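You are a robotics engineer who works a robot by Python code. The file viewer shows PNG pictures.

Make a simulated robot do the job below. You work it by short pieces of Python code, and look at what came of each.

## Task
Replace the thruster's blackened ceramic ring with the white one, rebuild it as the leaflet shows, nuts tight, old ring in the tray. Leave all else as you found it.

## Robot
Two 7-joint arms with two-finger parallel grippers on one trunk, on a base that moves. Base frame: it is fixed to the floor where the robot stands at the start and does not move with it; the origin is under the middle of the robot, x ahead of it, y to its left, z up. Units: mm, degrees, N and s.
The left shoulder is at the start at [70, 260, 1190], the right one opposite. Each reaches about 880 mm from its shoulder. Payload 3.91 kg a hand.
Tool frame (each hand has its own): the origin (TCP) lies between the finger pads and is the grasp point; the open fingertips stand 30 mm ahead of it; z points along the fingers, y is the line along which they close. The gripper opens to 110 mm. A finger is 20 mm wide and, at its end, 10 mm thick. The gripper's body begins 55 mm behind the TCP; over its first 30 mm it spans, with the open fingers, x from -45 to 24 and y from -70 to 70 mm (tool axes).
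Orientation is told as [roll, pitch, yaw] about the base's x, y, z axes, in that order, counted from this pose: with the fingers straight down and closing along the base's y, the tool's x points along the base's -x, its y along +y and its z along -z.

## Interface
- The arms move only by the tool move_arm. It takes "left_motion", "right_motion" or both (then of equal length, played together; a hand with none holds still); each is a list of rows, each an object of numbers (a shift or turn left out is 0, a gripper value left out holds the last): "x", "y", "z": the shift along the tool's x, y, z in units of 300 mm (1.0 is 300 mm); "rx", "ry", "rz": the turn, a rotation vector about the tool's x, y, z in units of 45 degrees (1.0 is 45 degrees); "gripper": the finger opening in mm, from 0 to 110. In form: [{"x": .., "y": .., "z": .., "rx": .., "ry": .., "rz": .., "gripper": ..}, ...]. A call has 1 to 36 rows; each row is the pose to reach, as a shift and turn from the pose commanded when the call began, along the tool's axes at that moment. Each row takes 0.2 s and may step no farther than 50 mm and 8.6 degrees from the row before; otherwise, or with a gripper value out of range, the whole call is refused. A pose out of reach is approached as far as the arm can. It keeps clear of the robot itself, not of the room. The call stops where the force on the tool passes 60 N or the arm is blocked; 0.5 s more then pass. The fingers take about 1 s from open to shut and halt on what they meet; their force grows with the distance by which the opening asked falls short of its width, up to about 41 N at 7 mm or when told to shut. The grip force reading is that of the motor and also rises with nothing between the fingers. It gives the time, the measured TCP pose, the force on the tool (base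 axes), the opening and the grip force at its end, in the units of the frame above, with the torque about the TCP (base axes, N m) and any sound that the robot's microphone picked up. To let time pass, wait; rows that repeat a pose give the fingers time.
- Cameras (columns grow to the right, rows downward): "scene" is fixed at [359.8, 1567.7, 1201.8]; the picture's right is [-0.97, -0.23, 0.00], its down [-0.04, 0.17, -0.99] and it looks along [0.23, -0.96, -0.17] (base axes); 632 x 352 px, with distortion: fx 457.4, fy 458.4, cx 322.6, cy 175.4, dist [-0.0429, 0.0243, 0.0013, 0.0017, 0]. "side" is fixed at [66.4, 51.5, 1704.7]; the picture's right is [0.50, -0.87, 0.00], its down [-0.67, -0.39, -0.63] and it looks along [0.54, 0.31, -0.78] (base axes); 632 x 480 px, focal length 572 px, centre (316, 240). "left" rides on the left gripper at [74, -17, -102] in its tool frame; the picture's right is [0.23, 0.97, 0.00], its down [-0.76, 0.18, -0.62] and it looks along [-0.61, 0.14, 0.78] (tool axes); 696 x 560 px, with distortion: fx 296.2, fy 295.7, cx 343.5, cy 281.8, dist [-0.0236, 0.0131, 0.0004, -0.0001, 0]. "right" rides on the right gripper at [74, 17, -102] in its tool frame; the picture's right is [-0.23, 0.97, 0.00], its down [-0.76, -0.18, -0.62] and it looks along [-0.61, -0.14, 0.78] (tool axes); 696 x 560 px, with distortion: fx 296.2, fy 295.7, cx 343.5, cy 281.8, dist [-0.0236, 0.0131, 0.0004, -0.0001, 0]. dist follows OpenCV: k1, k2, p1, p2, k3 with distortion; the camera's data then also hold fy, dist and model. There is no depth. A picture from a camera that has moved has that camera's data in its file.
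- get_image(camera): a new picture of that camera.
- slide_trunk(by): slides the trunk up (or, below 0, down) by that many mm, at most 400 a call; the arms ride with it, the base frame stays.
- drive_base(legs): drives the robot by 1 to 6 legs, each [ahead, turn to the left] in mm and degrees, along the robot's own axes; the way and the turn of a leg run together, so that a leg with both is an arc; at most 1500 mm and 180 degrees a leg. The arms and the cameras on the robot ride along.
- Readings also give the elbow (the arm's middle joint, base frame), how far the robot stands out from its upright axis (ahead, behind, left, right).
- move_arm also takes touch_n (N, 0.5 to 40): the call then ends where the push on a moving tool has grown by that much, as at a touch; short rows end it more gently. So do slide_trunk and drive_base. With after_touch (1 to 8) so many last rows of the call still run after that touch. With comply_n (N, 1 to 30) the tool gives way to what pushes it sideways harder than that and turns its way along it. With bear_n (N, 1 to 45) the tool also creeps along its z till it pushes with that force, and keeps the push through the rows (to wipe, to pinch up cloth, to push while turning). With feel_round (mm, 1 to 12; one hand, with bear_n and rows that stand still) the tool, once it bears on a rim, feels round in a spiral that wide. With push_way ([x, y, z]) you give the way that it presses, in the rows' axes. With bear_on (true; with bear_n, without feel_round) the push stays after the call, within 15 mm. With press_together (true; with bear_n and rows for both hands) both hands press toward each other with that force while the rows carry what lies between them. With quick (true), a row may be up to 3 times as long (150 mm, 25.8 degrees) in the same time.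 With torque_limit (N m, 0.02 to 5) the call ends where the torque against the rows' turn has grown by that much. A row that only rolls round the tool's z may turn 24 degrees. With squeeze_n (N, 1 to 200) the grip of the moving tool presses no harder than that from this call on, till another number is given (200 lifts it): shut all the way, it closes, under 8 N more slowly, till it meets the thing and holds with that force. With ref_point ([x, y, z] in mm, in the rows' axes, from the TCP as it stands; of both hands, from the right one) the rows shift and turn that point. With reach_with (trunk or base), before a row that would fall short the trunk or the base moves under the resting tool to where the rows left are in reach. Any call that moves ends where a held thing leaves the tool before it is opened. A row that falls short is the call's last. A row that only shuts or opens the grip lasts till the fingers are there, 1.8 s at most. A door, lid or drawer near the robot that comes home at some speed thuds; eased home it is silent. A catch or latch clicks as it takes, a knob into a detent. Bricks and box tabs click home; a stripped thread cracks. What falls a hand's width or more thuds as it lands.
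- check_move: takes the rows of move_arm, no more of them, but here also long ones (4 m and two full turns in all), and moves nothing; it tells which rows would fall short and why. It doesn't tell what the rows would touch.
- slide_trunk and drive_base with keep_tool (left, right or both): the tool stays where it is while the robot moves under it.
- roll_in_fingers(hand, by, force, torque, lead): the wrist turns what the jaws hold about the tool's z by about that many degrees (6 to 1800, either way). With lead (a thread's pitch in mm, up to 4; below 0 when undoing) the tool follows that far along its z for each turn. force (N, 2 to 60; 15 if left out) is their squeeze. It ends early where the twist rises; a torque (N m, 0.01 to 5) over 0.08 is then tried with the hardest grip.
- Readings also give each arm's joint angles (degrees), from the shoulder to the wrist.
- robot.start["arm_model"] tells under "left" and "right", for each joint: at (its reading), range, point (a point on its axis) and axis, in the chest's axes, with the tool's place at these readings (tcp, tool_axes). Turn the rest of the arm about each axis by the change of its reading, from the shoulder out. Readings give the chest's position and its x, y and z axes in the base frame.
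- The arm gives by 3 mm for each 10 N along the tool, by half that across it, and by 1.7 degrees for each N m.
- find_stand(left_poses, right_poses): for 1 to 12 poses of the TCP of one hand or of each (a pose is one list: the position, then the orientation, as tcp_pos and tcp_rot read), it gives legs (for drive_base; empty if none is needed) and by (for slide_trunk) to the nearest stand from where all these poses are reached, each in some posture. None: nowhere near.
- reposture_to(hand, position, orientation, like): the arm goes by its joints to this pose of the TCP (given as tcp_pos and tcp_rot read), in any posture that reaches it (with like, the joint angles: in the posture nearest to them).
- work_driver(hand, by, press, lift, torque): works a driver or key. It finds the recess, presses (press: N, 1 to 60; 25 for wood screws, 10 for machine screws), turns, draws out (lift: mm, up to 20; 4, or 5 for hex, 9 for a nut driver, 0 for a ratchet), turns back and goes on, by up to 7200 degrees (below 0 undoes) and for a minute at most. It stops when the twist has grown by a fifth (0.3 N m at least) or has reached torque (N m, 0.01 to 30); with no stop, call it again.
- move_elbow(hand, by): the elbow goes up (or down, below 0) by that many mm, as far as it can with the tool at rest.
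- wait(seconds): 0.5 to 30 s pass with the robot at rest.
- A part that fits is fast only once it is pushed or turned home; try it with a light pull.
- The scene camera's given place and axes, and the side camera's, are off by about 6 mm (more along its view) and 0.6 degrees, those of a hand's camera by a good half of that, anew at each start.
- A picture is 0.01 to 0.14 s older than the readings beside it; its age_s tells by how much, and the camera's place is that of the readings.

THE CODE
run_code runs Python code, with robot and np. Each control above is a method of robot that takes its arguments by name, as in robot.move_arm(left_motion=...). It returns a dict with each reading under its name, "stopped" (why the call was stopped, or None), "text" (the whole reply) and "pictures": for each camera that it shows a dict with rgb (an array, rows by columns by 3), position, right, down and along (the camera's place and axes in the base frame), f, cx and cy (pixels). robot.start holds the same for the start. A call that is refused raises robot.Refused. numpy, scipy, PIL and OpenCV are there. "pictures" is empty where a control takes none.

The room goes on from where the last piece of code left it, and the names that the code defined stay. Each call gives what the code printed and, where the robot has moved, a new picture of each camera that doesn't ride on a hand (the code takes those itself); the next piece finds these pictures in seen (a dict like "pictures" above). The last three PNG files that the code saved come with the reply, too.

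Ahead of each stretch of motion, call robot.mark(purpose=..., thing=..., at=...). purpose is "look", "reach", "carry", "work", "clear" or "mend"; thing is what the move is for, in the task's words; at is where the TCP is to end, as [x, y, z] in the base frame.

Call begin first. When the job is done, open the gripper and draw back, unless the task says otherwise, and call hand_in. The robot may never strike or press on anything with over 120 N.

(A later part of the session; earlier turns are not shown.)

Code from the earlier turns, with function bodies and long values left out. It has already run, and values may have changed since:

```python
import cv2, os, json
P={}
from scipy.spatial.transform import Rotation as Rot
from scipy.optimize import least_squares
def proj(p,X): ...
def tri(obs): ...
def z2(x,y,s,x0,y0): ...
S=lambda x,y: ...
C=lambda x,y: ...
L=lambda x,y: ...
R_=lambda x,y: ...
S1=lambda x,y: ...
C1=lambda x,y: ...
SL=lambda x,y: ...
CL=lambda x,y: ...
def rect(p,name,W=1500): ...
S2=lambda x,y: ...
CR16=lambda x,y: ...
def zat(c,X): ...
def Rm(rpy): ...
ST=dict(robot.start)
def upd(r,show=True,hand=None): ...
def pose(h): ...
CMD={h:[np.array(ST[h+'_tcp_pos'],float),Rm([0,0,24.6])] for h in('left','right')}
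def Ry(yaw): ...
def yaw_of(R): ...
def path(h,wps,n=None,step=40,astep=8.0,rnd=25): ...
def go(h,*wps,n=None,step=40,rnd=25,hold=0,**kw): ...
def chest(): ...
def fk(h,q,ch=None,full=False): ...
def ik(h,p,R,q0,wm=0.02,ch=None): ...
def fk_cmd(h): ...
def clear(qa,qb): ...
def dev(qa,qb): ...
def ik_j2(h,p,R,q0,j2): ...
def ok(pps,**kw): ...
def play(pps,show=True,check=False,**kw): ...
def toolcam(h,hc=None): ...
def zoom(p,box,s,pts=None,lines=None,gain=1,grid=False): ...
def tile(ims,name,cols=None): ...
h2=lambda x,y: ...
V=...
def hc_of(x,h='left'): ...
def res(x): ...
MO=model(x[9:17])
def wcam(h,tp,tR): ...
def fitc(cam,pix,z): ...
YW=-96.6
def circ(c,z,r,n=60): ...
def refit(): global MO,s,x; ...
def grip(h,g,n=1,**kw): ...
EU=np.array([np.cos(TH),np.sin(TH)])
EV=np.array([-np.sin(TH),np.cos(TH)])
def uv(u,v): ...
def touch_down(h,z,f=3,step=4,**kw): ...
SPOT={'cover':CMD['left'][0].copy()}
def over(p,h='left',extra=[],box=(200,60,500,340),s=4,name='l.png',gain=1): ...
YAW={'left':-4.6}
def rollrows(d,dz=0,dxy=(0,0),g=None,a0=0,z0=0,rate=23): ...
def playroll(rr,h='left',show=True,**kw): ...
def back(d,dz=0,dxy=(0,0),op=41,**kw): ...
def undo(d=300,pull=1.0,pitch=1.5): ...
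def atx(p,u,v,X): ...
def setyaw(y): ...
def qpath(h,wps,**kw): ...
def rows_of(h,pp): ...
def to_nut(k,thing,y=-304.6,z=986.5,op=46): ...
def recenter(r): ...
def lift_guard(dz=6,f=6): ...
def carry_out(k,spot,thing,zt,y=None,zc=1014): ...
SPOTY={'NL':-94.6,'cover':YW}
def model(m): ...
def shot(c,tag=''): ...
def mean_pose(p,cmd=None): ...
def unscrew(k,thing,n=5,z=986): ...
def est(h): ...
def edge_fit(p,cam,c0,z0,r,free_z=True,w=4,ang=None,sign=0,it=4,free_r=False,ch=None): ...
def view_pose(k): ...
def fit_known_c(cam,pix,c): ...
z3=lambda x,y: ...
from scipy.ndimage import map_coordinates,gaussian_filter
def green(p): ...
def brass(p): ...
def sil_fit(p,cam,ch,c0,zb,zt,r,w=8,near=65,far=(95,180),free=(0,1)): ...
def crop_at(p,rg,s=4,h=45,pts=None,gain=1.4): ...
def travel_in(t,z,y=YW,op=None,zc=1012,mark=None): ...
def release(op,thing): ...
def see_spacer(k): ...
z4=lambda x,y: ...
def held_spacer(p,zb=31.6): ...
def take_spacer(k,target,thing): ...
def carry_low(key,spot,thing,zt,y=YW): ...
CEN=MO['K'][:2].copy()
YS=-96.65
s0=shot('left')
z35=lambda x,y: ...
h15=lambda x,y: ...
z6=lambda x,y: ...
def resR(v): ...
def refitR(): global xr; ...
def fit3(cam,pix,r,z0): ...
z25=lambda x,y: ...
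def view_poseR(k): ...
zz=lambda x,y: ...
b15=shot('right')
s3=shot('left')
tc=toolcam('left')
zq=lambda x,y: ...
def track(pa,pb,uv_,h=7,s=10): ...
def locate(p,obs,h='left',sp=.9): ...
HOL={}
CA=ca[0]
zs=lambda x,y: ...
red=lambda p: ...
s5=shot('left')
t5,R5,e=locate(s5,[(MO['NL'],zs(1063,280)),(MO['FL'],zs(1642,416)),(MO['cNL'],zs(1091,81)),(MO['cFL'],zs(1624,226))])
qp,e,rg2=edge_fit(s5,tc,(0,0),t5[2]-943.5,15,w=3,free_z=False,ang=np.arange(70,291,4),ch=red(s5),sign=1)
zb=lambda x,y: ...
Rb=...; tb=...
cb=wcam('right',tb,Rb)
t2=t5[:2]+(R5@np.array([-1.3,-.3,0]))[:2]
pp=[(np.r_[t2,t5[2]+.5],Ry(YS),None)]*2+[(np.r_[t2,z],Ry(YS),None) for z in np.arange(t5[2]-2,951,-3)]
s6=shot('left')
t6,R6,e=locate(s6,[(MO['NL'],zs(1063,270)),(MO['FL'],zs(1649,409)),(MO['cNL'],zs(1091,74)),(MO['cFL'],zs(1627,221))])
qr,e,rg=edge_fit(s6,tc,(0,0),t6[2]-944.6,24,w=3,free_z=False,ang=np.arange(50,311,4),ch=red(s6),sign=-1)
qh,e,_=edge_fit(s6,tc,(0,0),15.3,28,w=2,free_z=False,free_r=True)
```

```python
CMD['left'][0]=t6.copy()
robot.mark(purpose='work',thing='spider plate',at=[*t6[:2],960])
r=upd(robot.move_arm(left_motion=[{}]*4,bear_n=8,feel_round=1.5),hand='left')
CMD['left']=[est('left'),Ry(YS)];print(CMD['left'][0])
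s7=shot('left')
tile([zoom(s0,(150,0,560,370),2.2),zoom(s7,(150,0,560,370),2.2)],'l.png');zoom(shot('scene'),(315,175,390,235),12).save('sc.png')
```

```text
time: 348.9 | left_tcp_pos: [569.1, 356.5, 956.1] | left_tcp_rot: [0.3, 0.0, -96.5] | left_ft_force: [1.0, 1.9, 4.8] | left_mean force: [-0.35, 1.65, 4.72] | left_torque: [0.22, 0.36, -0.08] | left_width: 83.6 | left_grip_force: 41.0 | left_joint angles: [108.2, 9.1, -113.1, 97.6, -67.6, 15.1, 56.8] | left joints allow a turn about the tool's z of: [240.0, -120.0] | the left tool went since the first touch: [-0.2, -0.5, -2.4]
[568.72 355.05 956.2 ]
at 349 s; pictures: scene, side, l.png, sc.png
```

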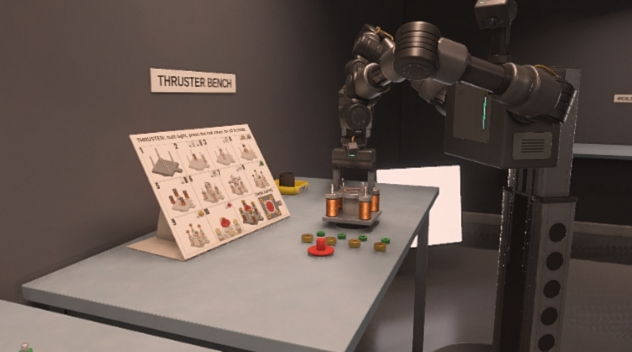

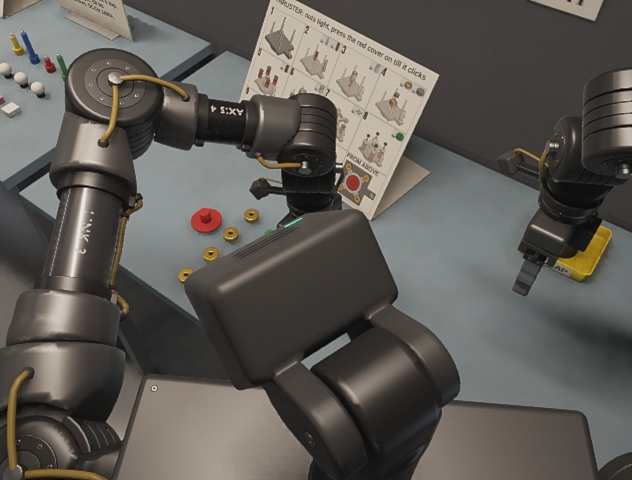

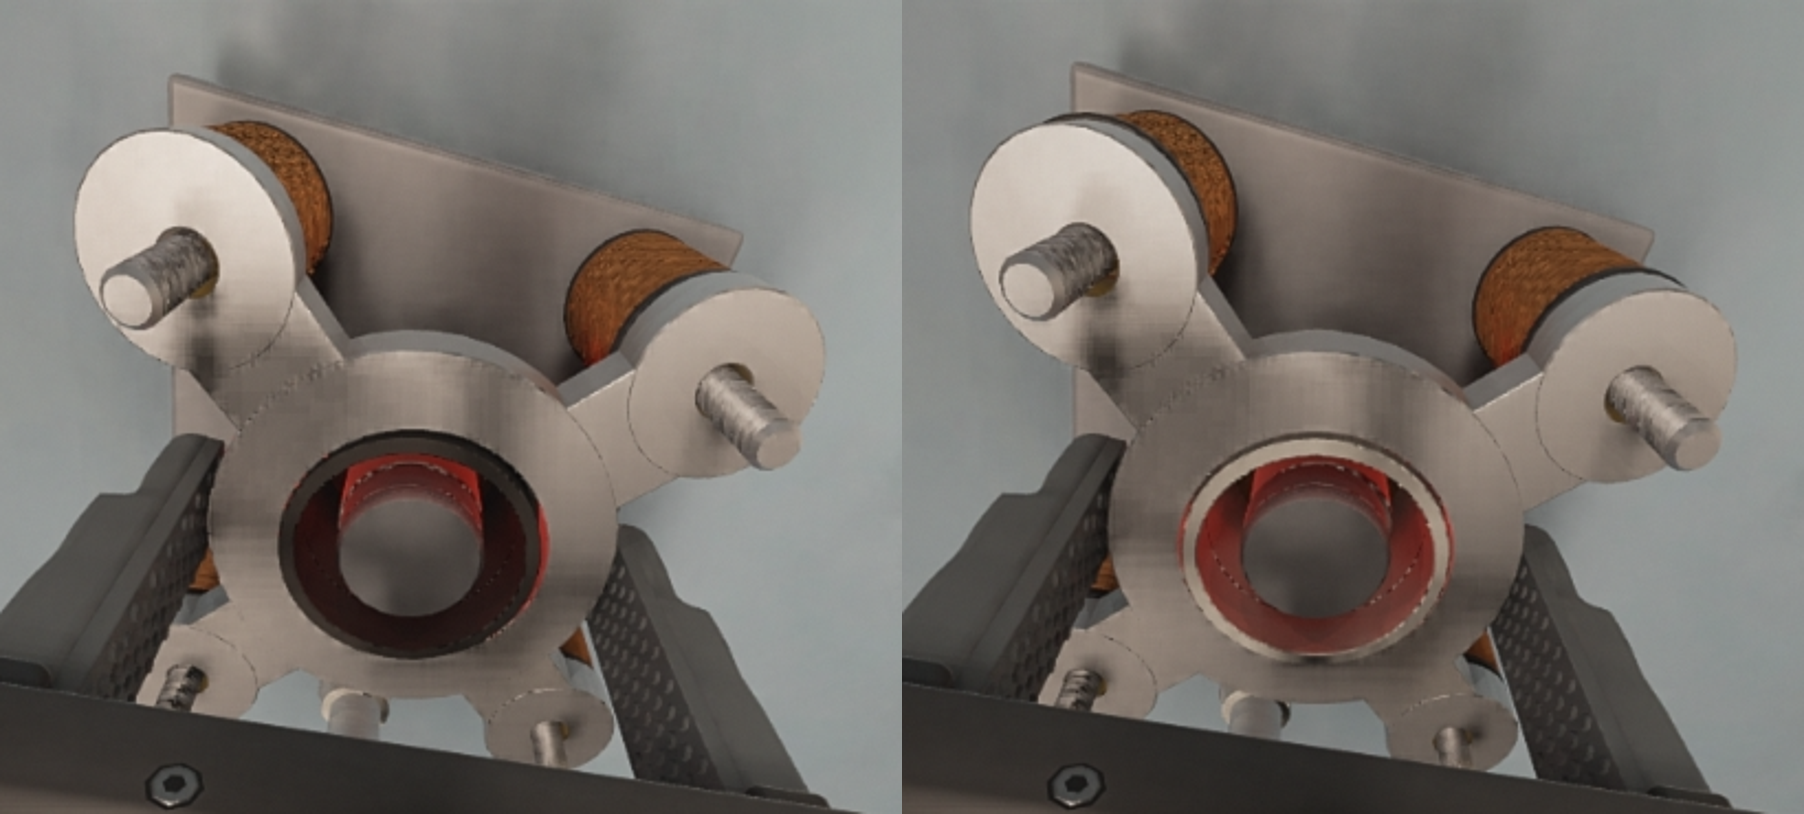

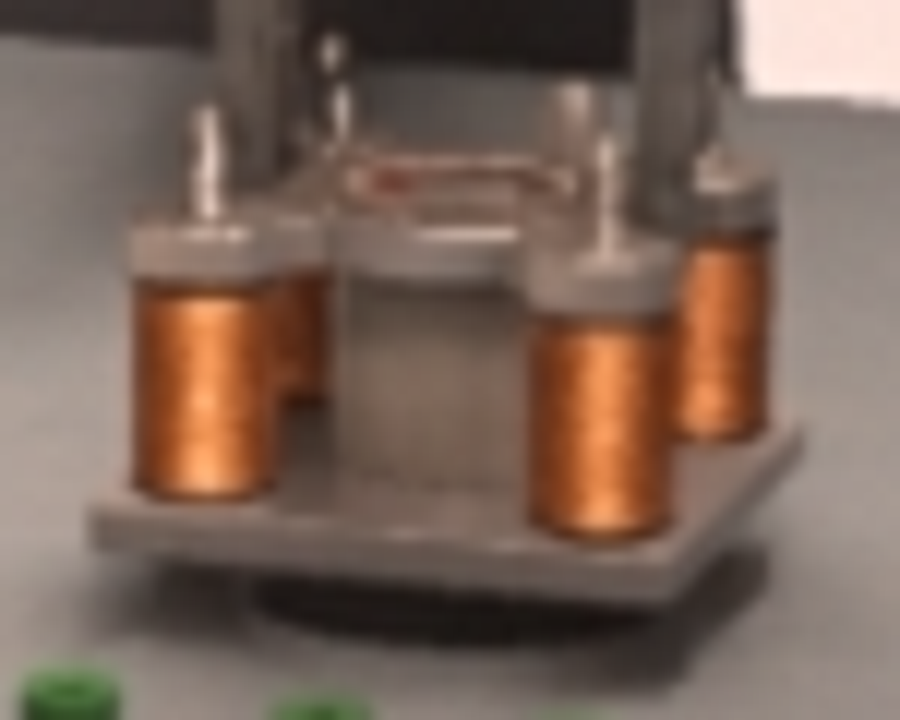

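```python
p=CMD['left'][0].copy()
robot.mark(purpose='clear',thing='spider plate',at=[*p[:2],1012])
pp=[(p+[0,0,1.5],Ry(YS),100)]*2;play({'left':pp},show=False)
go('left',([*p[:2],1012],YS,100),step=25)
s8=shot('left');cam=wcam('left',*mean_pose(s8))
zoom(s8,(190,10,520,330),4,proj(cam,list(MO.values())+[CA]),gain=1.1).save('l.png')
tile([zoom(P['scene'],(315,175,390,235),10),zoom(shot('scene'),(315,175,390,235),10)],'sc.png')
```

```text
time: 350.9 | left_tcp_pos: [568.5, 354.9, 1009.0] | left_tcp_rot: [0.2, 0.0, -97.0] | left_ft_force: [-0.5, 0.4, 0.4] | left_torque: [0.0, 0.01, 0.0] | left_width: 100.9 | left_grip_force: 0.0 | left_joint angles: [113.4, 9.7, -110.1, 97.7, -70.9, 20.7, 55.9] | left joints allow a turn about the tool's z of: [240.0, -120.0]
  cmd left [ 568.72  355.05 1012.  ] [  0.     0.   -96.65] meas-cmd [-0.22 -0.15 -3.  ]
at 351 s; pictures: scene, side, l.png, sc.png
```

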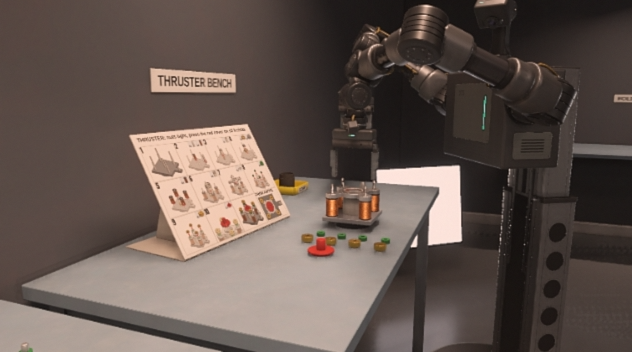

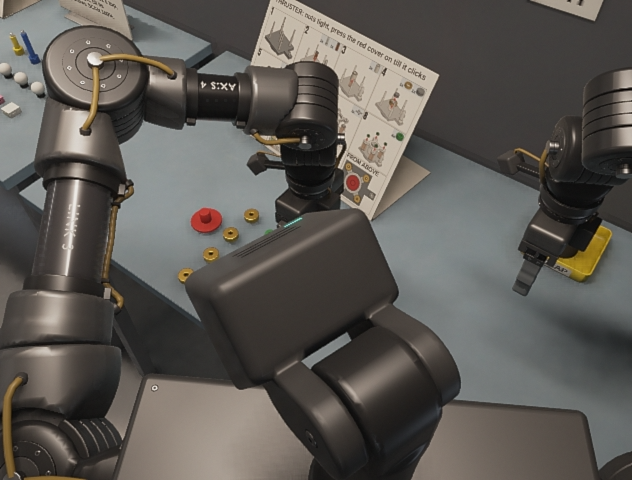

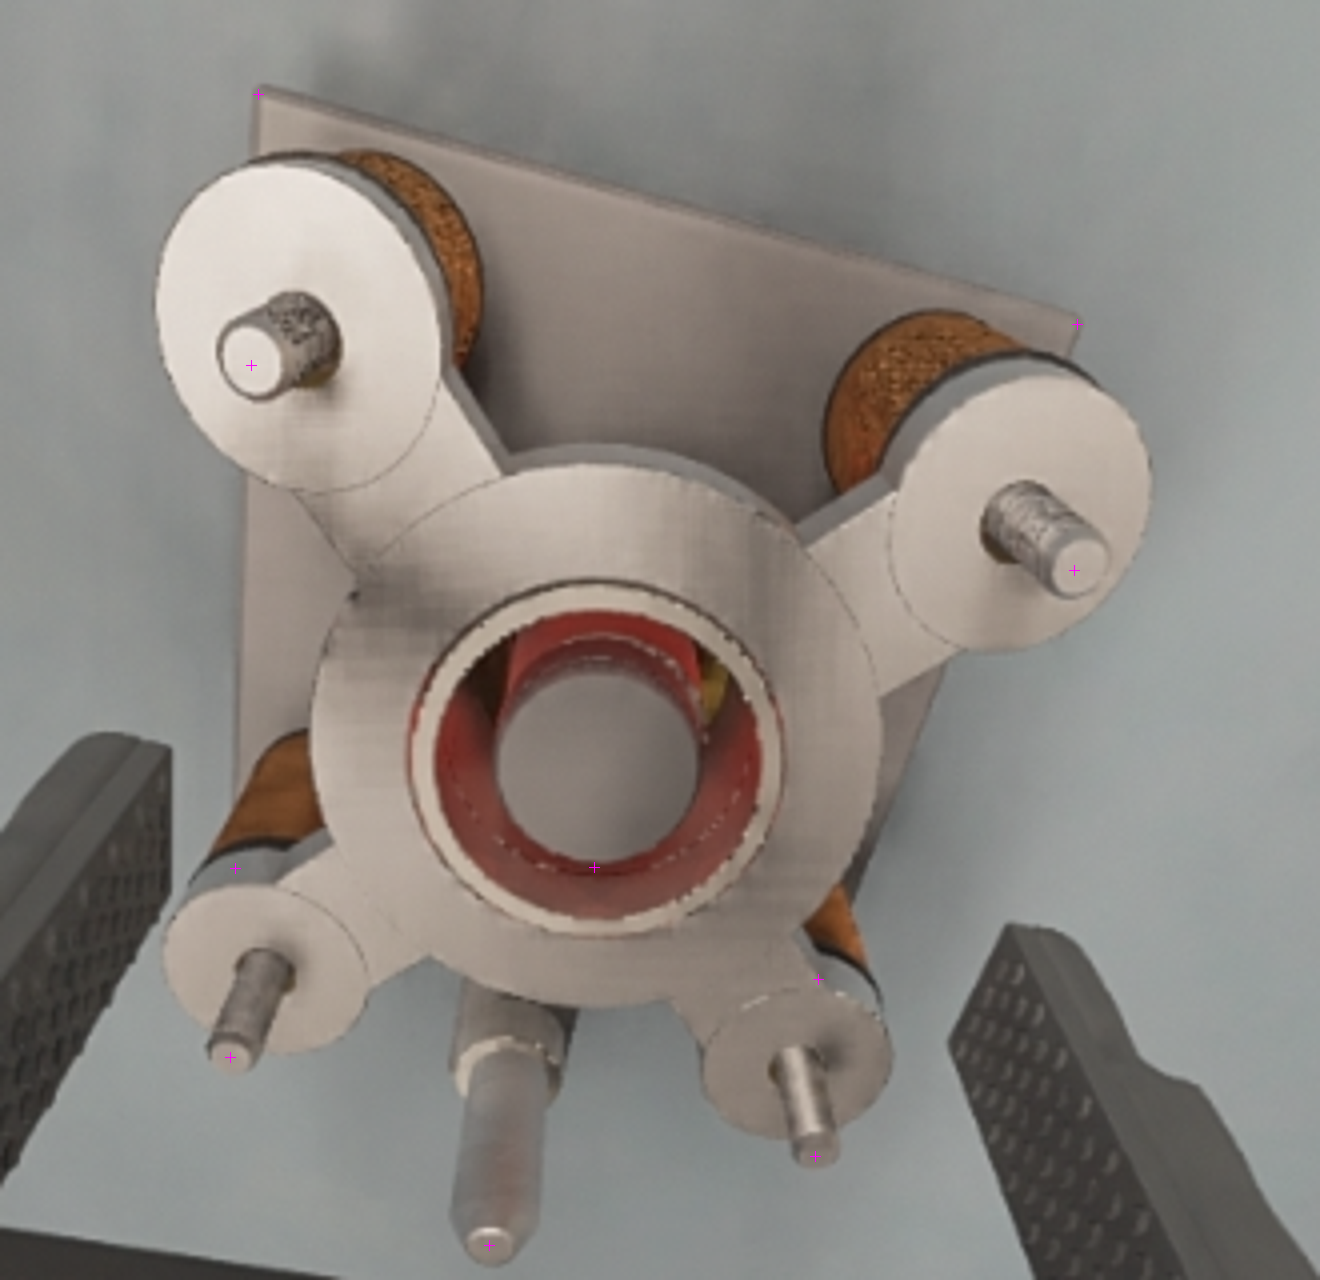

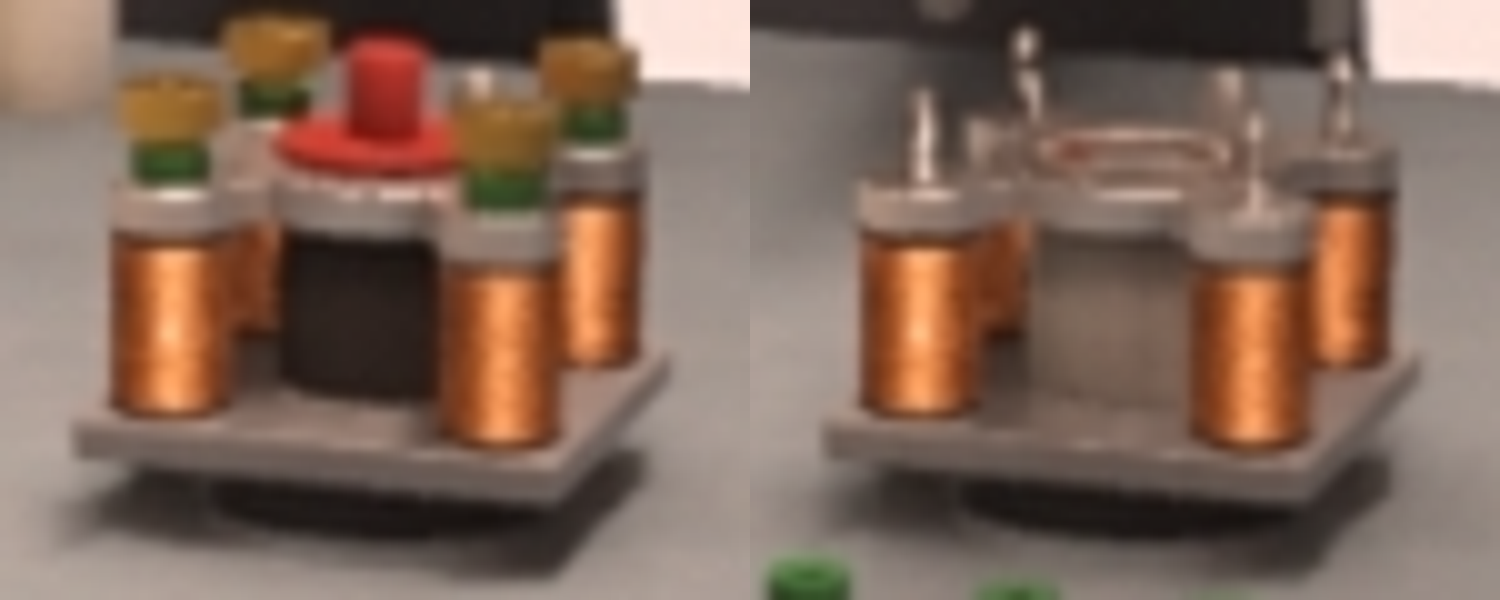

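```python
z4=lambda x,y:z2(x,y,4,190,10)
V.append((s8,dict(NL=z4(252,360),FL=z4(1081,565),NR=z4(232,1057),FR=z4(816,1154),cNL=z4(259,90),cFL=z4(1081,320))))
tp,tR=refit();NUT={k:MO[k][:2].copy() for k in('NL','FL','NR','FR')};CEN=MO['K'][:2].copy();tc=toolcam('left')
cam=wcam('left',tp,tR);ZS=943.0
CIRC={}
for k in NUT:
    q,e,rg=edge_fit(s8,cam,NUT[k],ZS,16.9,free_z=False,free_r=True,w=2.5);CIRC[k]=q;print(k,q[:2]-NUT[k],q[3],round(e,2))
q,e,rg=edge_fit(s8,cam,CEN,ZS,42,free_z=False,free_r=True,w=2.5);CIRC['hub']=q;print('hub',q[:2]-CEN,q[3],e)
q,e,rg=edge_fit(s8,cam,CEN,ZS,24,free_z=False,free_r=True,w=2.5,ch=red(s8),sign=-1);CIRC['ring']=q;print('ring',q[:2]-CEN,q[3],e)
q,e,rg=edge_fit(s8,cam,CEN,ZS,15,free_z=False,free_r=True,w=2.5,ang=np.arange(170,371,4));print('pole',q[:2]-CEN,q[3],e)
from matplotlib.path import Path as MP
```

```text
[-0.34  2.52  1.68  0.1   0.05 -0.14  2.47 10.04 29.96] [0.32 0.19 0.65 0.05 0.08 0.07 0.28 0.07 0.49]
[568.01 356.38  -6.65  46.49 966.75 972.61  66.69 878.7 ] [0.27 0.27 0.08 0.12 0.66 0.72 0.17 0.73]
151.8691922279549 127
pose [ 567.84  353.71 1009.41] [  0.18  -0.07 -97.02] [-0.23 -0.49 -0.29 -0.01 -0.01 -0.03]
NL [ 1.07 -0.68] 17.60485362532227 0.4
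FL [-0.38 -0.85] 16.66192410468882 0.15
NR [-0.16 -0.46] 16.627881183327364 0.17
FR [-0.27 -0.55] 16.908107111799996 0.27
hub [-0.31 -0.9 ] 42.038442662155965 0.23949567264840854
ring [ 0.08 -1.18] 23.992488344939883 0.11802546225268735
pole [-0.27 -0.53] 14.811073148593287 0.12197544598869445
Traceback (most recent call last):
  File "code84", line 12, in <module>
    from matplotlib.path import Path as MP
ModuleNotFoundError: No module named 'matplotlib'
at 351 s; pictures: none, as the robot has not moved
```

```python
for k in NUT: CIRC[k]=np.r_[NUT[k]+[-.28,-.65],ZS,16.8]
def model_edges():
    X=[];T=[]
    for k,q in CIRC.items():
        n=int(q[3]*2.2);a=np.linspace(0,2*np.pi,n,endpoint=False);Pn=np.c_[q[0]+q[3]*np.cos(a),q[1]+q[3]*np.sin(a),np.full(n,q[2])]
        L_=(Pn[:,:2]-CEN)@np.c_[EU,EV];keep=np.ones(n,bool)
        if k!='ring':
            arm=np.abs(np.abs(L_[:,0])-np.abs(L_[:,1]))/1.414<12;keep=~(arm&(np.linalg.norm(L_,axis=1)<62))
        X.append(Pn[keep]);T.append(np.c_[-np.sin(a),np.cos(a),0*a][keep])
    cs=[MO[k] for k in('cNL','cFL','cFR','cNR')]
    for i in range(4):
        a,b=cs[i],cs[(i+1)%4];s_=np.linspace(.03,.97,30)[:,None];X.append(a+(b-a)*s_);T.append(np.tile((b-a)/np.linalg.norm(b-a),(30,1)))
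    return np.vstack(X),np.vstack(T)
def occluded(X,cpos,tops):
    cyl=[(NUT[k],17,878,ZS-.7) for k in NUT]+[(CEN,42,930,ZS-.7),(CEN,29.5,878,930),(CA[:2],11,878,948)]+[(NUT[k],4.6,940,968) for k in NUT]+[((NUT[k]+2*CEN)/3+(NUT[k]-CEN)*.35,11,930,ZS-.7) for k in NUT]+tops
    d=cpos-X;d/=d[:,2:3];Q=X[:,None,:]+d[:,None,:]*np.arange(1,95,1.5)[None,:,None];o=np.zeros(len(X),bool)
    for c,r_,z0,z1 in cyl: o|=((np.hypot(Q[...,0]-c[0],Q[...,1]-c[1])<r_+.6)&(Q[...,2]>z0)&(Q[...,2]<z1)).any(1)
    return o
def hand_mask(w,held):
    m=np.zeros((560,696),np.uint8);tcm=toolcam('left')
    hull=lambda Pn:cv2.fillConvexPoly(m,cv2.convexHull(np.round(proj(tcm,Pn)).astype(np.int32)),1)
    for sy in(-1,1): hull([[sx*11,sy*(w/2+dy),z] for sx in(-1,1) for z,dy in((30,0),(30,13),(5,21),(-50,0),(-50,26))])
    cv2.fillConvexPoly(m,np.array([[0,380],[88,298],[568,370],[696,560],[0,560]],np.int32),1)
    if held: hull(np.vstack([circ((0,0),held[1],held[0]),circ((0,0),held[2],held[0])]))
    return cv2.dilate(m,np.ones((9,9),np.uint8))
def track_pose(p,held=None,tops=[],sp=1.0):
    tp0,tR0=mean_pose(p);tcm=toolcam('left');X,T=model_edges();cam=wcam('left',tp0,tR0)
    u=proj(cam,X);m=hand_mask(p['w'],held);ins=(u[:,0]>10)&(u[:,0]<686)&(u[:,1]>10)&(u[:,1]<550)&(((X-cam['position'])@cam['along'])>30)
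    ins[ins]&=m[np.round(u[ins,1]).astype(int),np.round(u[ins,0]).astype(int)]==0
    ins&=~occluded(X,cam['position'],tops);X=X[ins];T=T[ins]
    I=gaussian_filter(np.log(p['rgb'].astype(float)+20),(.7,.7,0));Gy,Gx=np.gradient(I,axis=(0,1))
    def pr(d):
        tR=Rot.from_rotvec(np.radians(d[3:])).as_matrix()@tR0;return proj(tcm,(X-tp0-d[:3])@tR)
    u=pr(np.zeros(6));t=proj(cam,X+T*.1)-u;n=np.c_[t[:,1],-t[:,0]];n/=np.linalg.norm(n,axis=1)[:,None]
    ss=np.arange(-9,9.01,.125);Y=u[:,None,:]+ss[None,:,None]*n[:,None,:]
    g=np.sqrt(sum((map_coordinates(Gx[...,c],[Y[...,1],Y[...,0]],order=1)*n[:,:1]+map_coordinates(Gy[...,c],[Y[...,1],Y[...,0]],order=1)*n[:,1:])**2 for c in range(3)))
    J=np.stack([((pr(np.eye(6)[i]*.1)-u)*n).sum(1)/.1 for i in range(6)],1);gs=np.sqrt(np.minimum(g,.2));ar=np.arange(len(u))
    G=np.stack(np.meshgrid(*[np.arange(-3,3.01,.33)]*3),-1).reshape(-1,3)
    sc=gs[ar[None],np.clip(np.round((G@J[:,:3].T+9)*8).astype(int),0,len(ss)-1)].mean(1)-.002*(G**2).sum(1);d=np.r_[G[sc.argmax()],0,0,0]
    for ww in(1.5,1.2,1.2):
        o=J@d;gg=np.where(np.abs(ss[None]-o[:,None])<=ww,g,0);j=gg.argmax(1);e=ss[j];wt=np.clip(gg.max(1)/.08,0,1)*(np.abs(e-o)<ww-.13)
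        s_=least_squares(lambda d:np.r_[(J@d-e)*wt/1.0,d[:3]/sp,d[3:]/.07],d,loss='soft_l1');d=s_.x
    sd=np.sqrt(np.diag(np.linalg.inv(s_.jac.T@s_.jac)))[:3]
    return tp0+d[:3],Rot.from_rotvec(np.radians(d[3:])).as_matrix()@tR0,dict(n=int((wt>.5).sum()),res=round(float(np.median(np.abs(J@d-e)[wt>.5])),2),d=d[:3],sd=sd),pr(d)
t_,R_2,inf,uu=track_pose(s8);print(t_-tp,inf)
CMD['left']=[tp.copy(),tR.copy()];setyaw(YW)
def fetch_to(key,thing,op,z,y=None):
    t=SPOT[key][:2];y=SPOTY[key] if y is None else y;p=CMD['left'][0].copy();y0=YAW['left'];d=t-p[:2]
    robot.mark(purpose='reach',thing=thing,at=[*t,z])
    for s_ in np.linspace(0,1,41):
        if (p[:2]+s_*d-CEN)@EV>100: break
    wps=([([*p[:2],1010],y0)] if p[2]<1005 else [])+[([*(p[:2]+s_*d),1010],y0+(y-y0)*.6,op),([*t,z+45],y,op),([*t,z+16],y,op)]
    if abs(y-y0)>100: qpath('left',wps,show=False)
    else: go('left',*wps,rnd=10,show=False);setyaw(y)
ZT=850.3
def pick_spacer(key,thing):
    fetch_to(key,thing,38,882)
    p=shot('left');tp,tR=mean_pose(p);cam=wcam('left',tp,tR)
    q,e,rg=sil_fit(p,cam,green(p),SPOT[key][:2],ZT,ZT+9.8,10.8,far=(95,180),w=10)
    print(key,'pose',tp,'found',q[:2]-SPOT[key][:2],round(e,2));im=crop_at(p,rg,3,55)
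    assert e<.5 and np.linalg.norm(q[:2]-SPOT[key][:2])<6
    CMD['left'][0]=tp.copy();pp=path('left',[([*q[:2],882],None,34)],step=9);pp+=[(pp[-1][0],pp[-1][1],0)]*3
    r=play({'left':pp},show=False);print(' grip',r['left_mean force'],r['left_width']);return im
def hover(k,thing,z,y=YW):
    robot.mark(purpose='carry',thing=thing,at=[*NUT[k],z-28]);travel_in(NUT[k],z,y=y,zc=1013)
im=pick_spacer('sFR','green spacer')
hover('FR','green spacer',1003)
p=shot('left');tp,tR,inf,uu=track_pose(p,held=(11.5,20,33));q,e,rg=held_spacer(p);print(tp,yaw_of(tR),inf,'held',q,e,'cmd',CMD['left'][0])
im.save('l2.png');zoom(p,(150,0,560,350),3.5,proj(wcam('left',tp,tR),list(MO.values())),[uu,rg],gain=1.2).save('l.png')
```

```text
[0.   0.12 0.44] {'n': 245, 'res': 0.35, 'd': array([-0.23, -0.37,  0.15]), 'sd': array([0.11, 0.15, 0.17])}
sFR pose [571.41 487.39 898.7 ] found [0.13 3.89] 0.23
 grip [-0.03, 0.07, 0.17] 20.9
[ 609.8   303.8  1002.95] [  0.02  -0.02 -96.49] {'n': 122, 'res': 0.41, 'd': array([ 0.31, -1.78,  0.56]), 'sd': array([0.13, 0.15, 0.23])} held [ 0.07 -0.18  0.   10.8 ] 0.23293933687346313 cmd [ 608.8   304.81 1003.  ]
at 358 s; pictures: scene, side, l2.png, l.png
```

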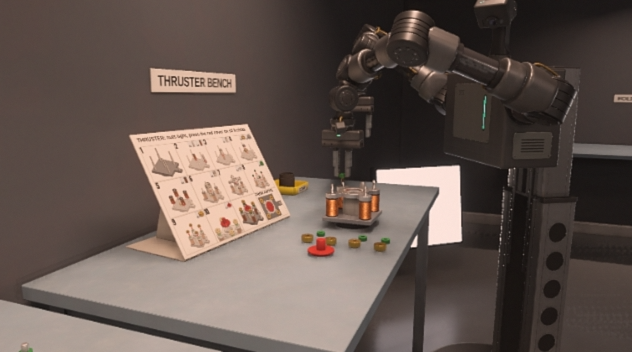

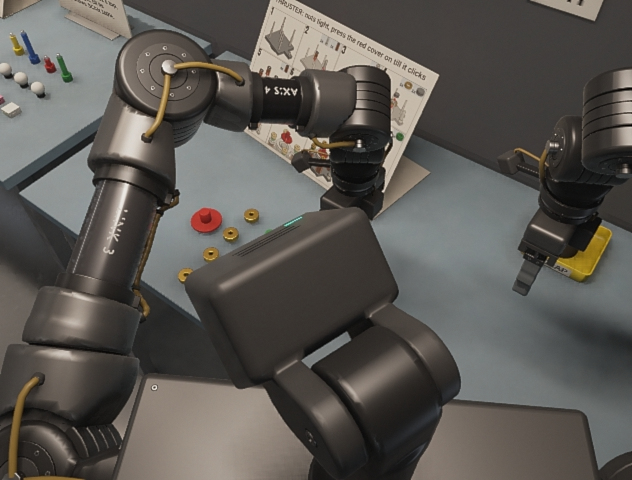

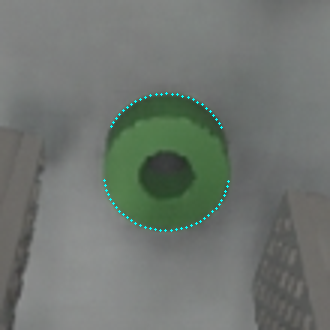

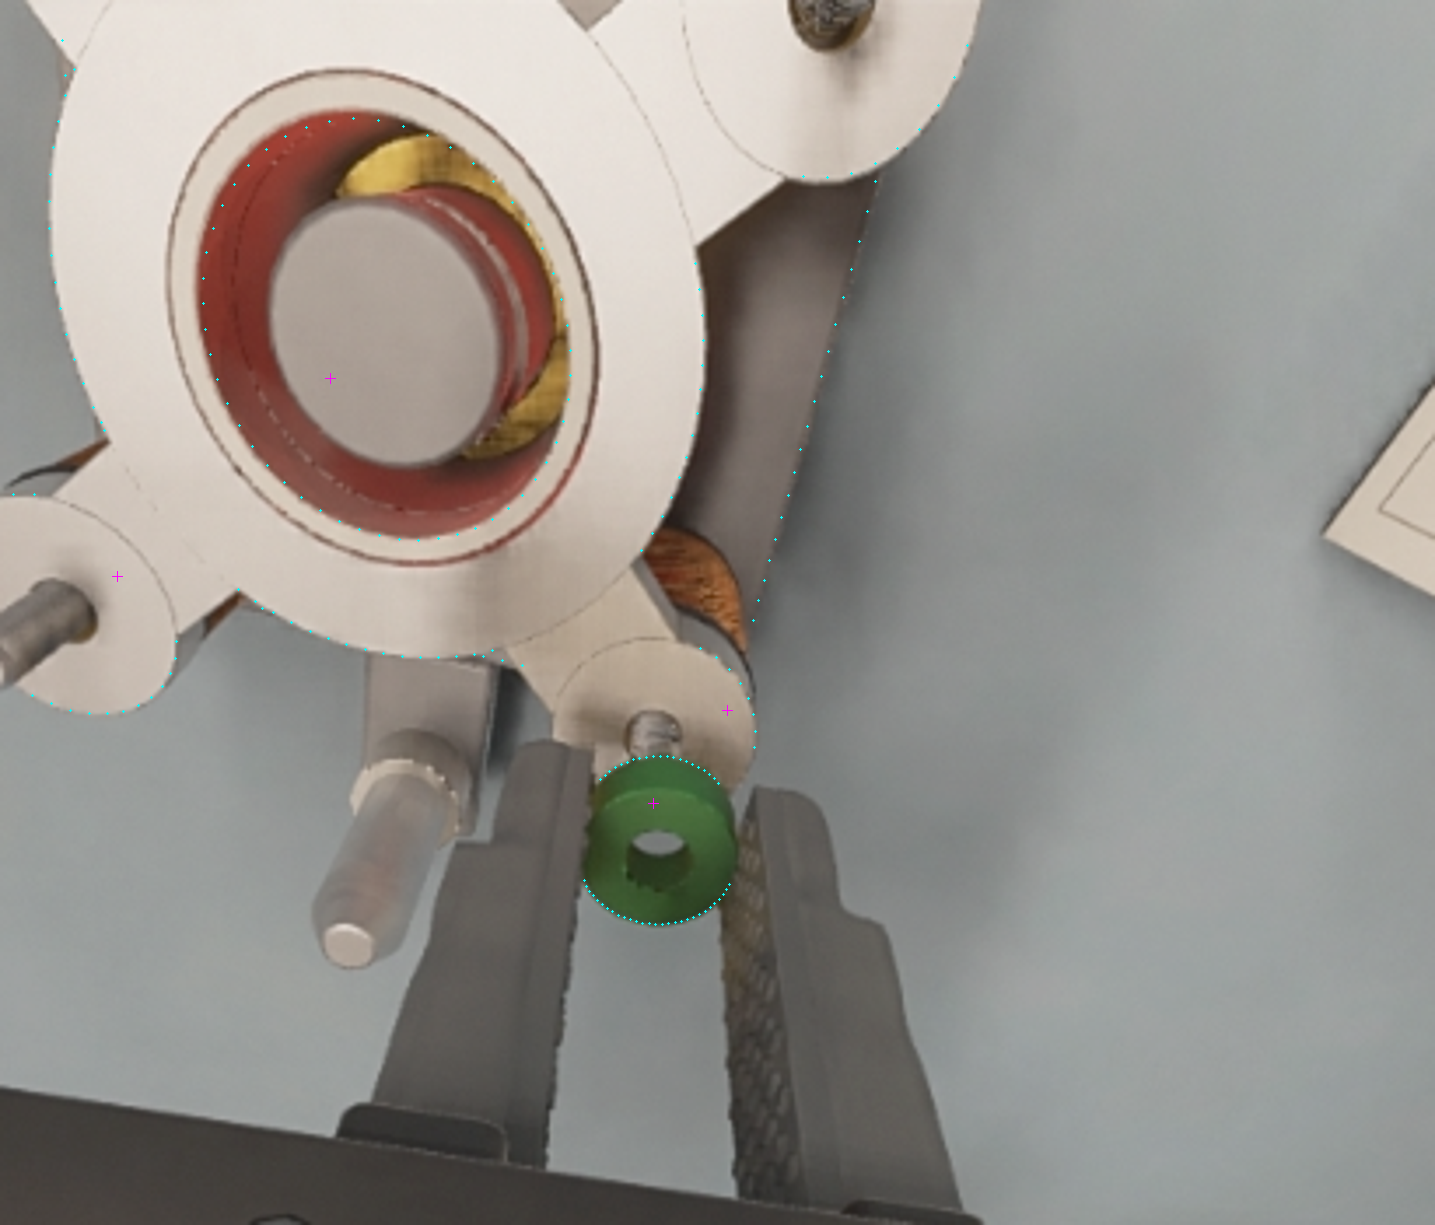

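```python
q_,e,rg=edge_fit(s8,wcam('left',*view_pose(len(V)-1)),CEN,944.6,24,free_z=False,free_r=True,w=2.5,ch=red(s8),sign=-1);CIRC['ring']=q_;print(q_)
def slide_on(k,tp,tR,q,zend,f=4,y=YW):
    CMD['left'][0]=tp.copy();t2=NUT[k]-(tR@np.r_[q[:2],0])[:2]
    pp=[(np.r_[t2,tp[2]-1],Ry(y),None)]+[(np.r_[t2,z],Ry(y),None) for z in np.arange(tp[2]-4,zend-.1,-4)]
    r=play({'left':pp},touch_n=f,show=False)
    CMD['left']=[np.r_[t2,est('left')[2]],Ry(y)];print(k,'stopped' if r['stopped'] else 'no touch',CMD['left'][0],r['left_ft_force'],r.get('heard',''))
    return r
r=slide_on('FR',tp,tR,q,966)
p=shot('left');zoom(p,(260,150,440,310),5,gain=1.3).save('l.png')
```

```text
[568.03 355.91 944.6   23.76]
CMD resync left stopped in row 10 (left hand): the force on the tool changed by as much as was asked; the commanded pose now lies on the row's line, as far along as the tool got
FR stopped [608.97 304.72 975.42] [-0.3, 0.3, 0.5]
at 360 s; pictures: scene, side, l.png
```

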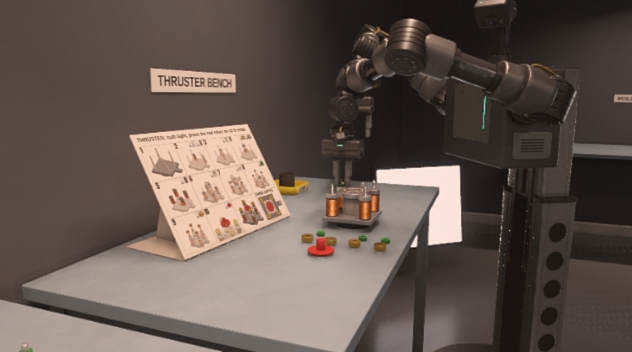

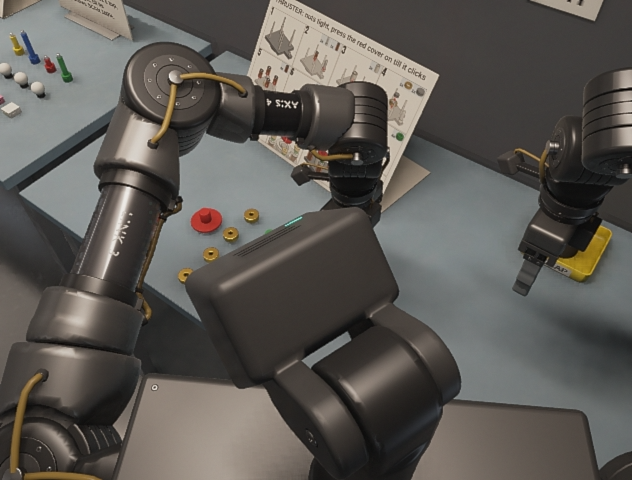

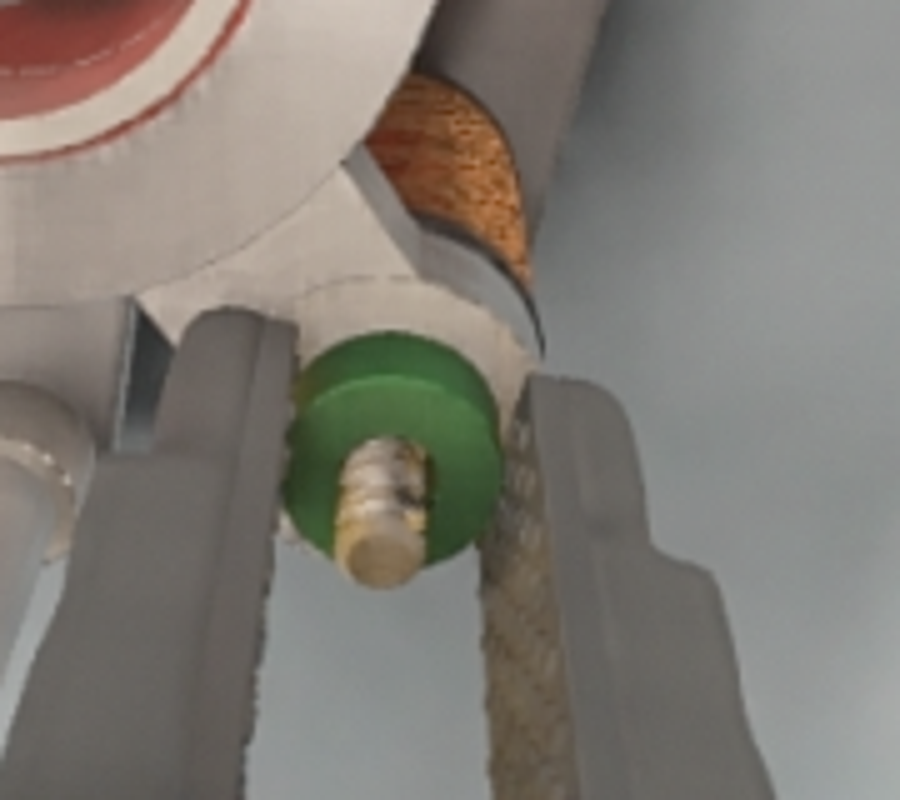

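```python
ims=[]
for k in('NR','FL','NL'):
    release(36,'green spacer')
    ims.append(pick_spacer('s'+k,'green spacer'))
    assert abs(ST['left_width']-20.7)<1
    hover(k,'green spacer',1003)
    p=shot('left');tp,tR,inf,uu=track_pose(p,held=(11.5,20,33));q,e,rg=held_spacer(p);print(' hover',tp,inf,'held',q[:2],round(e,2))
    ims.append(zoom(p,(228,110,448,330),1.5,None,[uu,rg],gain=1.2))
    if inf['n']<50 or inf['res']>.6 or e>.5: print('check');break
    r=slide_on(k,tp,tR,q,966)
    p=shot('left');ims.append(zoom(p,(283,185,393,295),3,gain=1.3))
    if not r['stopped'] or CMD['left'][0][2]>979: print('not seated');break
tile(ims,'l.png',3)
```

```text
sNR pose [518.63 494.96 897.07] found [1.28 0.87] 0.36
 grip [0.15, 0.02, 0.29] 20.5
 hover [ 515.92  313.89 1004.43] {'n': 180, 'res': 0.25, 'd': array([-0.76, -1.28,  0.23]), 'sd': array([0.12, 0.11, 0.2 ])} held [ 0.86 -0.44] 0.46
CMD resync left stopped in row 3 (left hand): the force on the tool changed by as much as was asked; the commanded pose now lies on the row's line, as far along as the tool got
NR stopped [ 516.78  314.68 1000.45] [0.2, 1.1, -0.2] 
not seated
at 369 s; pictures: scene, side, l.png
```

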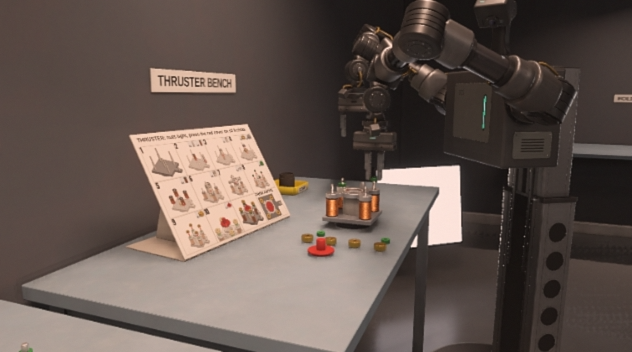

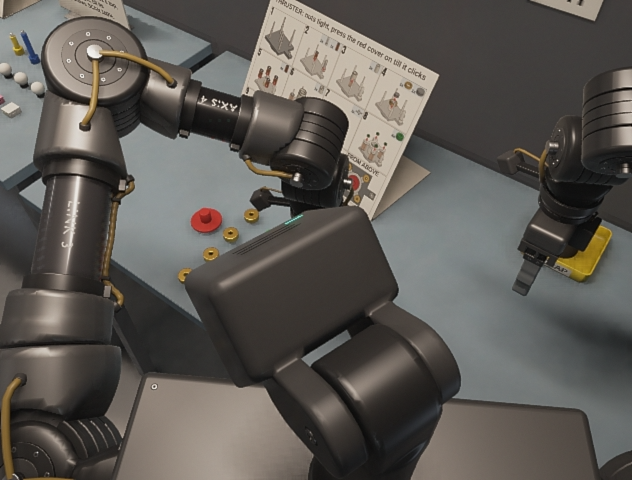

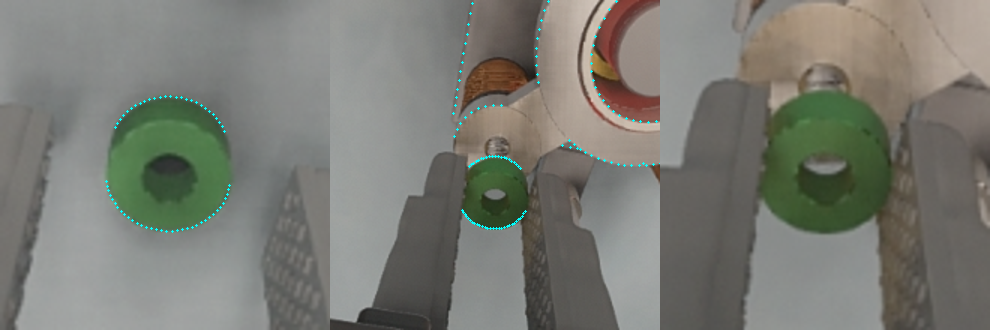

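```python
tp,tR,inf,uu=track_pose(p,held=(11.5,20,35));print(tp,inf)
for zb in(31.6,32.5,33.5):
    q,e,rg=held_spacer(p,zb);print(zb,q[:2],round(e,2),'off rod',(tp+tR@np.r_[q[:2],zb])-MO['NR'])
q,e,rg=sil_fit(p,tc,green(p),(0,0),32.5,22.9,10.8,far=(110,180),near=50,free=(0,1,2));print(q,e)
cam=wcam('left',tp,tR)
zoom(p,(300,195,380,280),12,None,[proj(cam,circ(NUT['NR'],966.7,2.9,24))],gain=1.4).save('l.png')
```

```text
[ 516.85  315.4  1000.47] {'n': 173, 'res': 0.36, 'd': array([-0.18, -0.87,  0.02]), 'sd': array([0.12, 0.11, 0.2 ])}
31.6 [ 0.59 -0.54] 0.54 off rod [-0.08  0.53  2.12]
32.5 [ 0.15 -0.3 ] 0.42 off rod [0.11 0.06 1.21]
33.5 [-0.42 -0.13] 0.26 off rod [ 0.22 -0.52  0.21]
[-1.37  0.11  2.7  10.8 ] 0.12202021600529987
at 369 s; pictures: l.png
```

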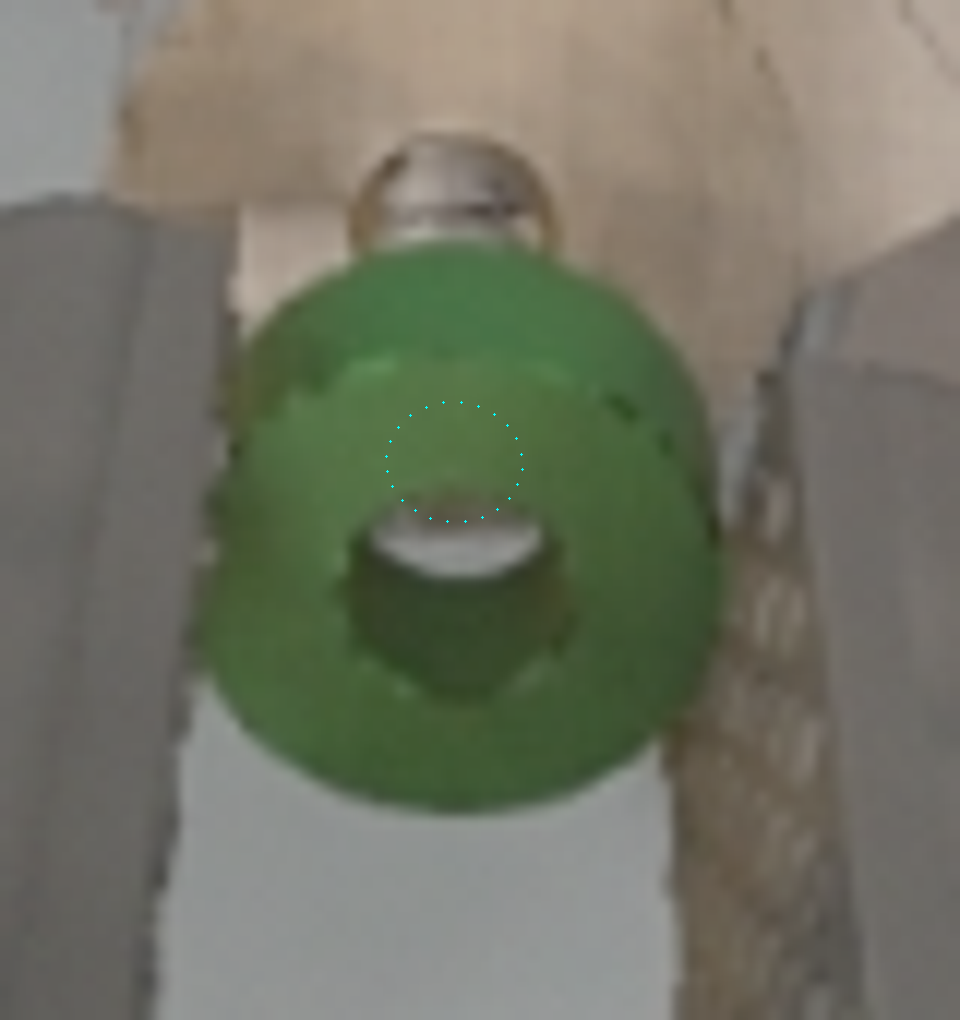

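```python
q=np.array([-1.0,0.05])
CMD['left'][0]=tp.copy();t2=NUT['NR']-(tR@np.r_[q,0])[:2];print(t2-tp[:2])
pp=[(np.r_[t2,tp[2]+.5],Ry(YW),None)]+[(np.r_[t2,z],Ry(YW),None) for z in np.arange(tp[2]-3,968,-4)]
r=play({'left':pp},touch_n=5,show=False);CMD['left']=[np.r_[t2,est('left')[2]],Ry(YW)];print(r['stopped'],CMD['left'][0],r['left_ft_force'])
p=shot('left');zoom(p,(283,185,393,295),6,gain=1.3).save('l.png')
```

```text
[-0.34  1.18]
CMD resync left stopped in row 9 (left hand): the force on the tool changed by as much as was asked; the commanded pose now lies on the row's line, as far along as the tool got
stopped in row 9 (left hand): the force on the tool changed by as much as was asked; the commanded pose now lies on the row's line, as far along as the tool got [516.51 316.58 977.04] [0.8, 0.2, -0.1]
at 371 s; pictures: scene, side, l.png
```

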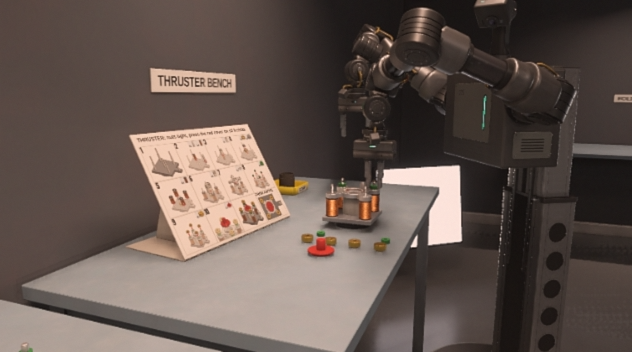

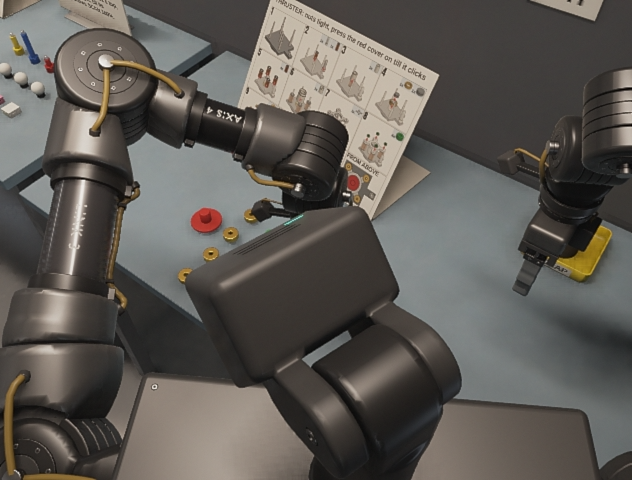

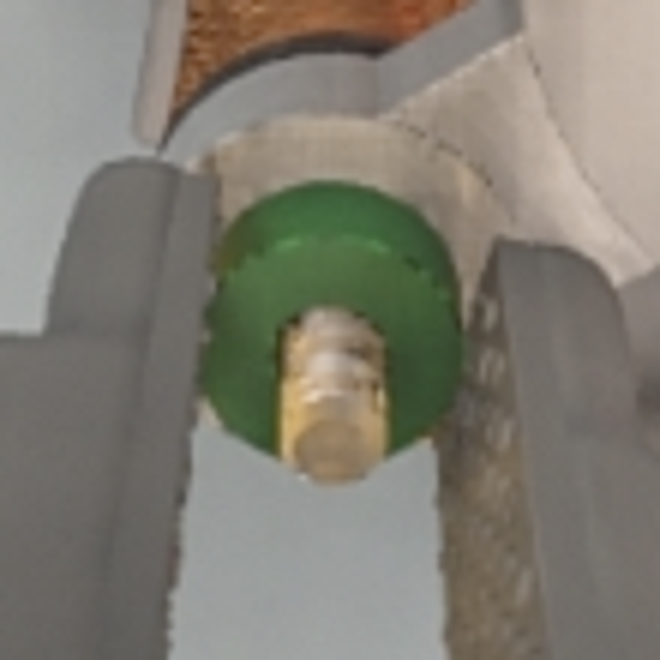

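```python
def held_spacer2(p):
    q,e,rg=sil_fit(p,tc,green(p),(0,0),32.5,22.9,10.72,far=(110,180),near=50,free=(0,1,2));return q,e,rg
ims=[]
for k in('FL','NL'):
    release(36,'green spacer')
    ims.append(pick_spacer('s'+k,'green spacer'))
    assert abs(ST['left_width']-20.7)<1
    hover(k,'green spacer',1004)
    p=shot('left');tp,tR,inf,uu=track_pose(p,held=(11.5,20,35));q,e,rg=held_spacer2(p);print(' hover',tp,inf,'held',q[:3],round(e,2))
    ims.append(zoom(p,(228,110,448,330),1.5,None,[uu,rg],gain=1.2))
    if inf['n']<40 or inf['res']>.6 or e>.5: print('check');break
    r=slide_on(k,tp,tR,q,966)
    p=shot('left');ims.append(zoom(p,(283,185,393,295),3,gain=1.3))
    if not r['stopped'] or CMD['left'][0][2]>980: print('not seated');break
tile(ims,'l.png',3)
```

```text
sFL pose [627.85 482.42 898.1 ] found [1.59 2.07] 0.22
 grip [0.05, 0.06, 0.63] 20.6
 hover [ 619.62  395.97 1005.2 ] {'n': 142, 'res': 0.42, 'd': array([ 0.27, -0.42, -0.61]), 'sd': array([0.16, 0.24, 0.3 ])} held [ 1.28 -0.27 -0.96] 0.25
CMD resync left stopped in row 10 (left hand): the force on the tool changed by as much as was asked; the commanded pose now lies on the row's line, as far along as the tool got
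FL stopped [619.7  395.87 976.55] [-0.1, 0.7, 0.3] 
sNL pose [462.97 499.88 898.59] found [-0.87  0.61] 0.18
 grip [0.25, -0.01, -0.15] 20.7
 hover [ 528.28  406.96 1002.81] {'n': 94, 'res': 0.36, 'd': array([-0.57,  0.29, -0.04]), 'sd': array([0.18, 0.21, 0.35])} held [ 0.01 -0.05  0.75] 0.14
CMD resync left stopped in row 4 (left hand): the force on the tool changed by as much as was asked; the commanded pose now lies on the row's line, as far along as the tool got
NL stopped [ 527.27  407.93 1000.32] [-0.6, 0.6, 0.6] 
not seated
at 388 s; pictures: scene, side, l.png
```

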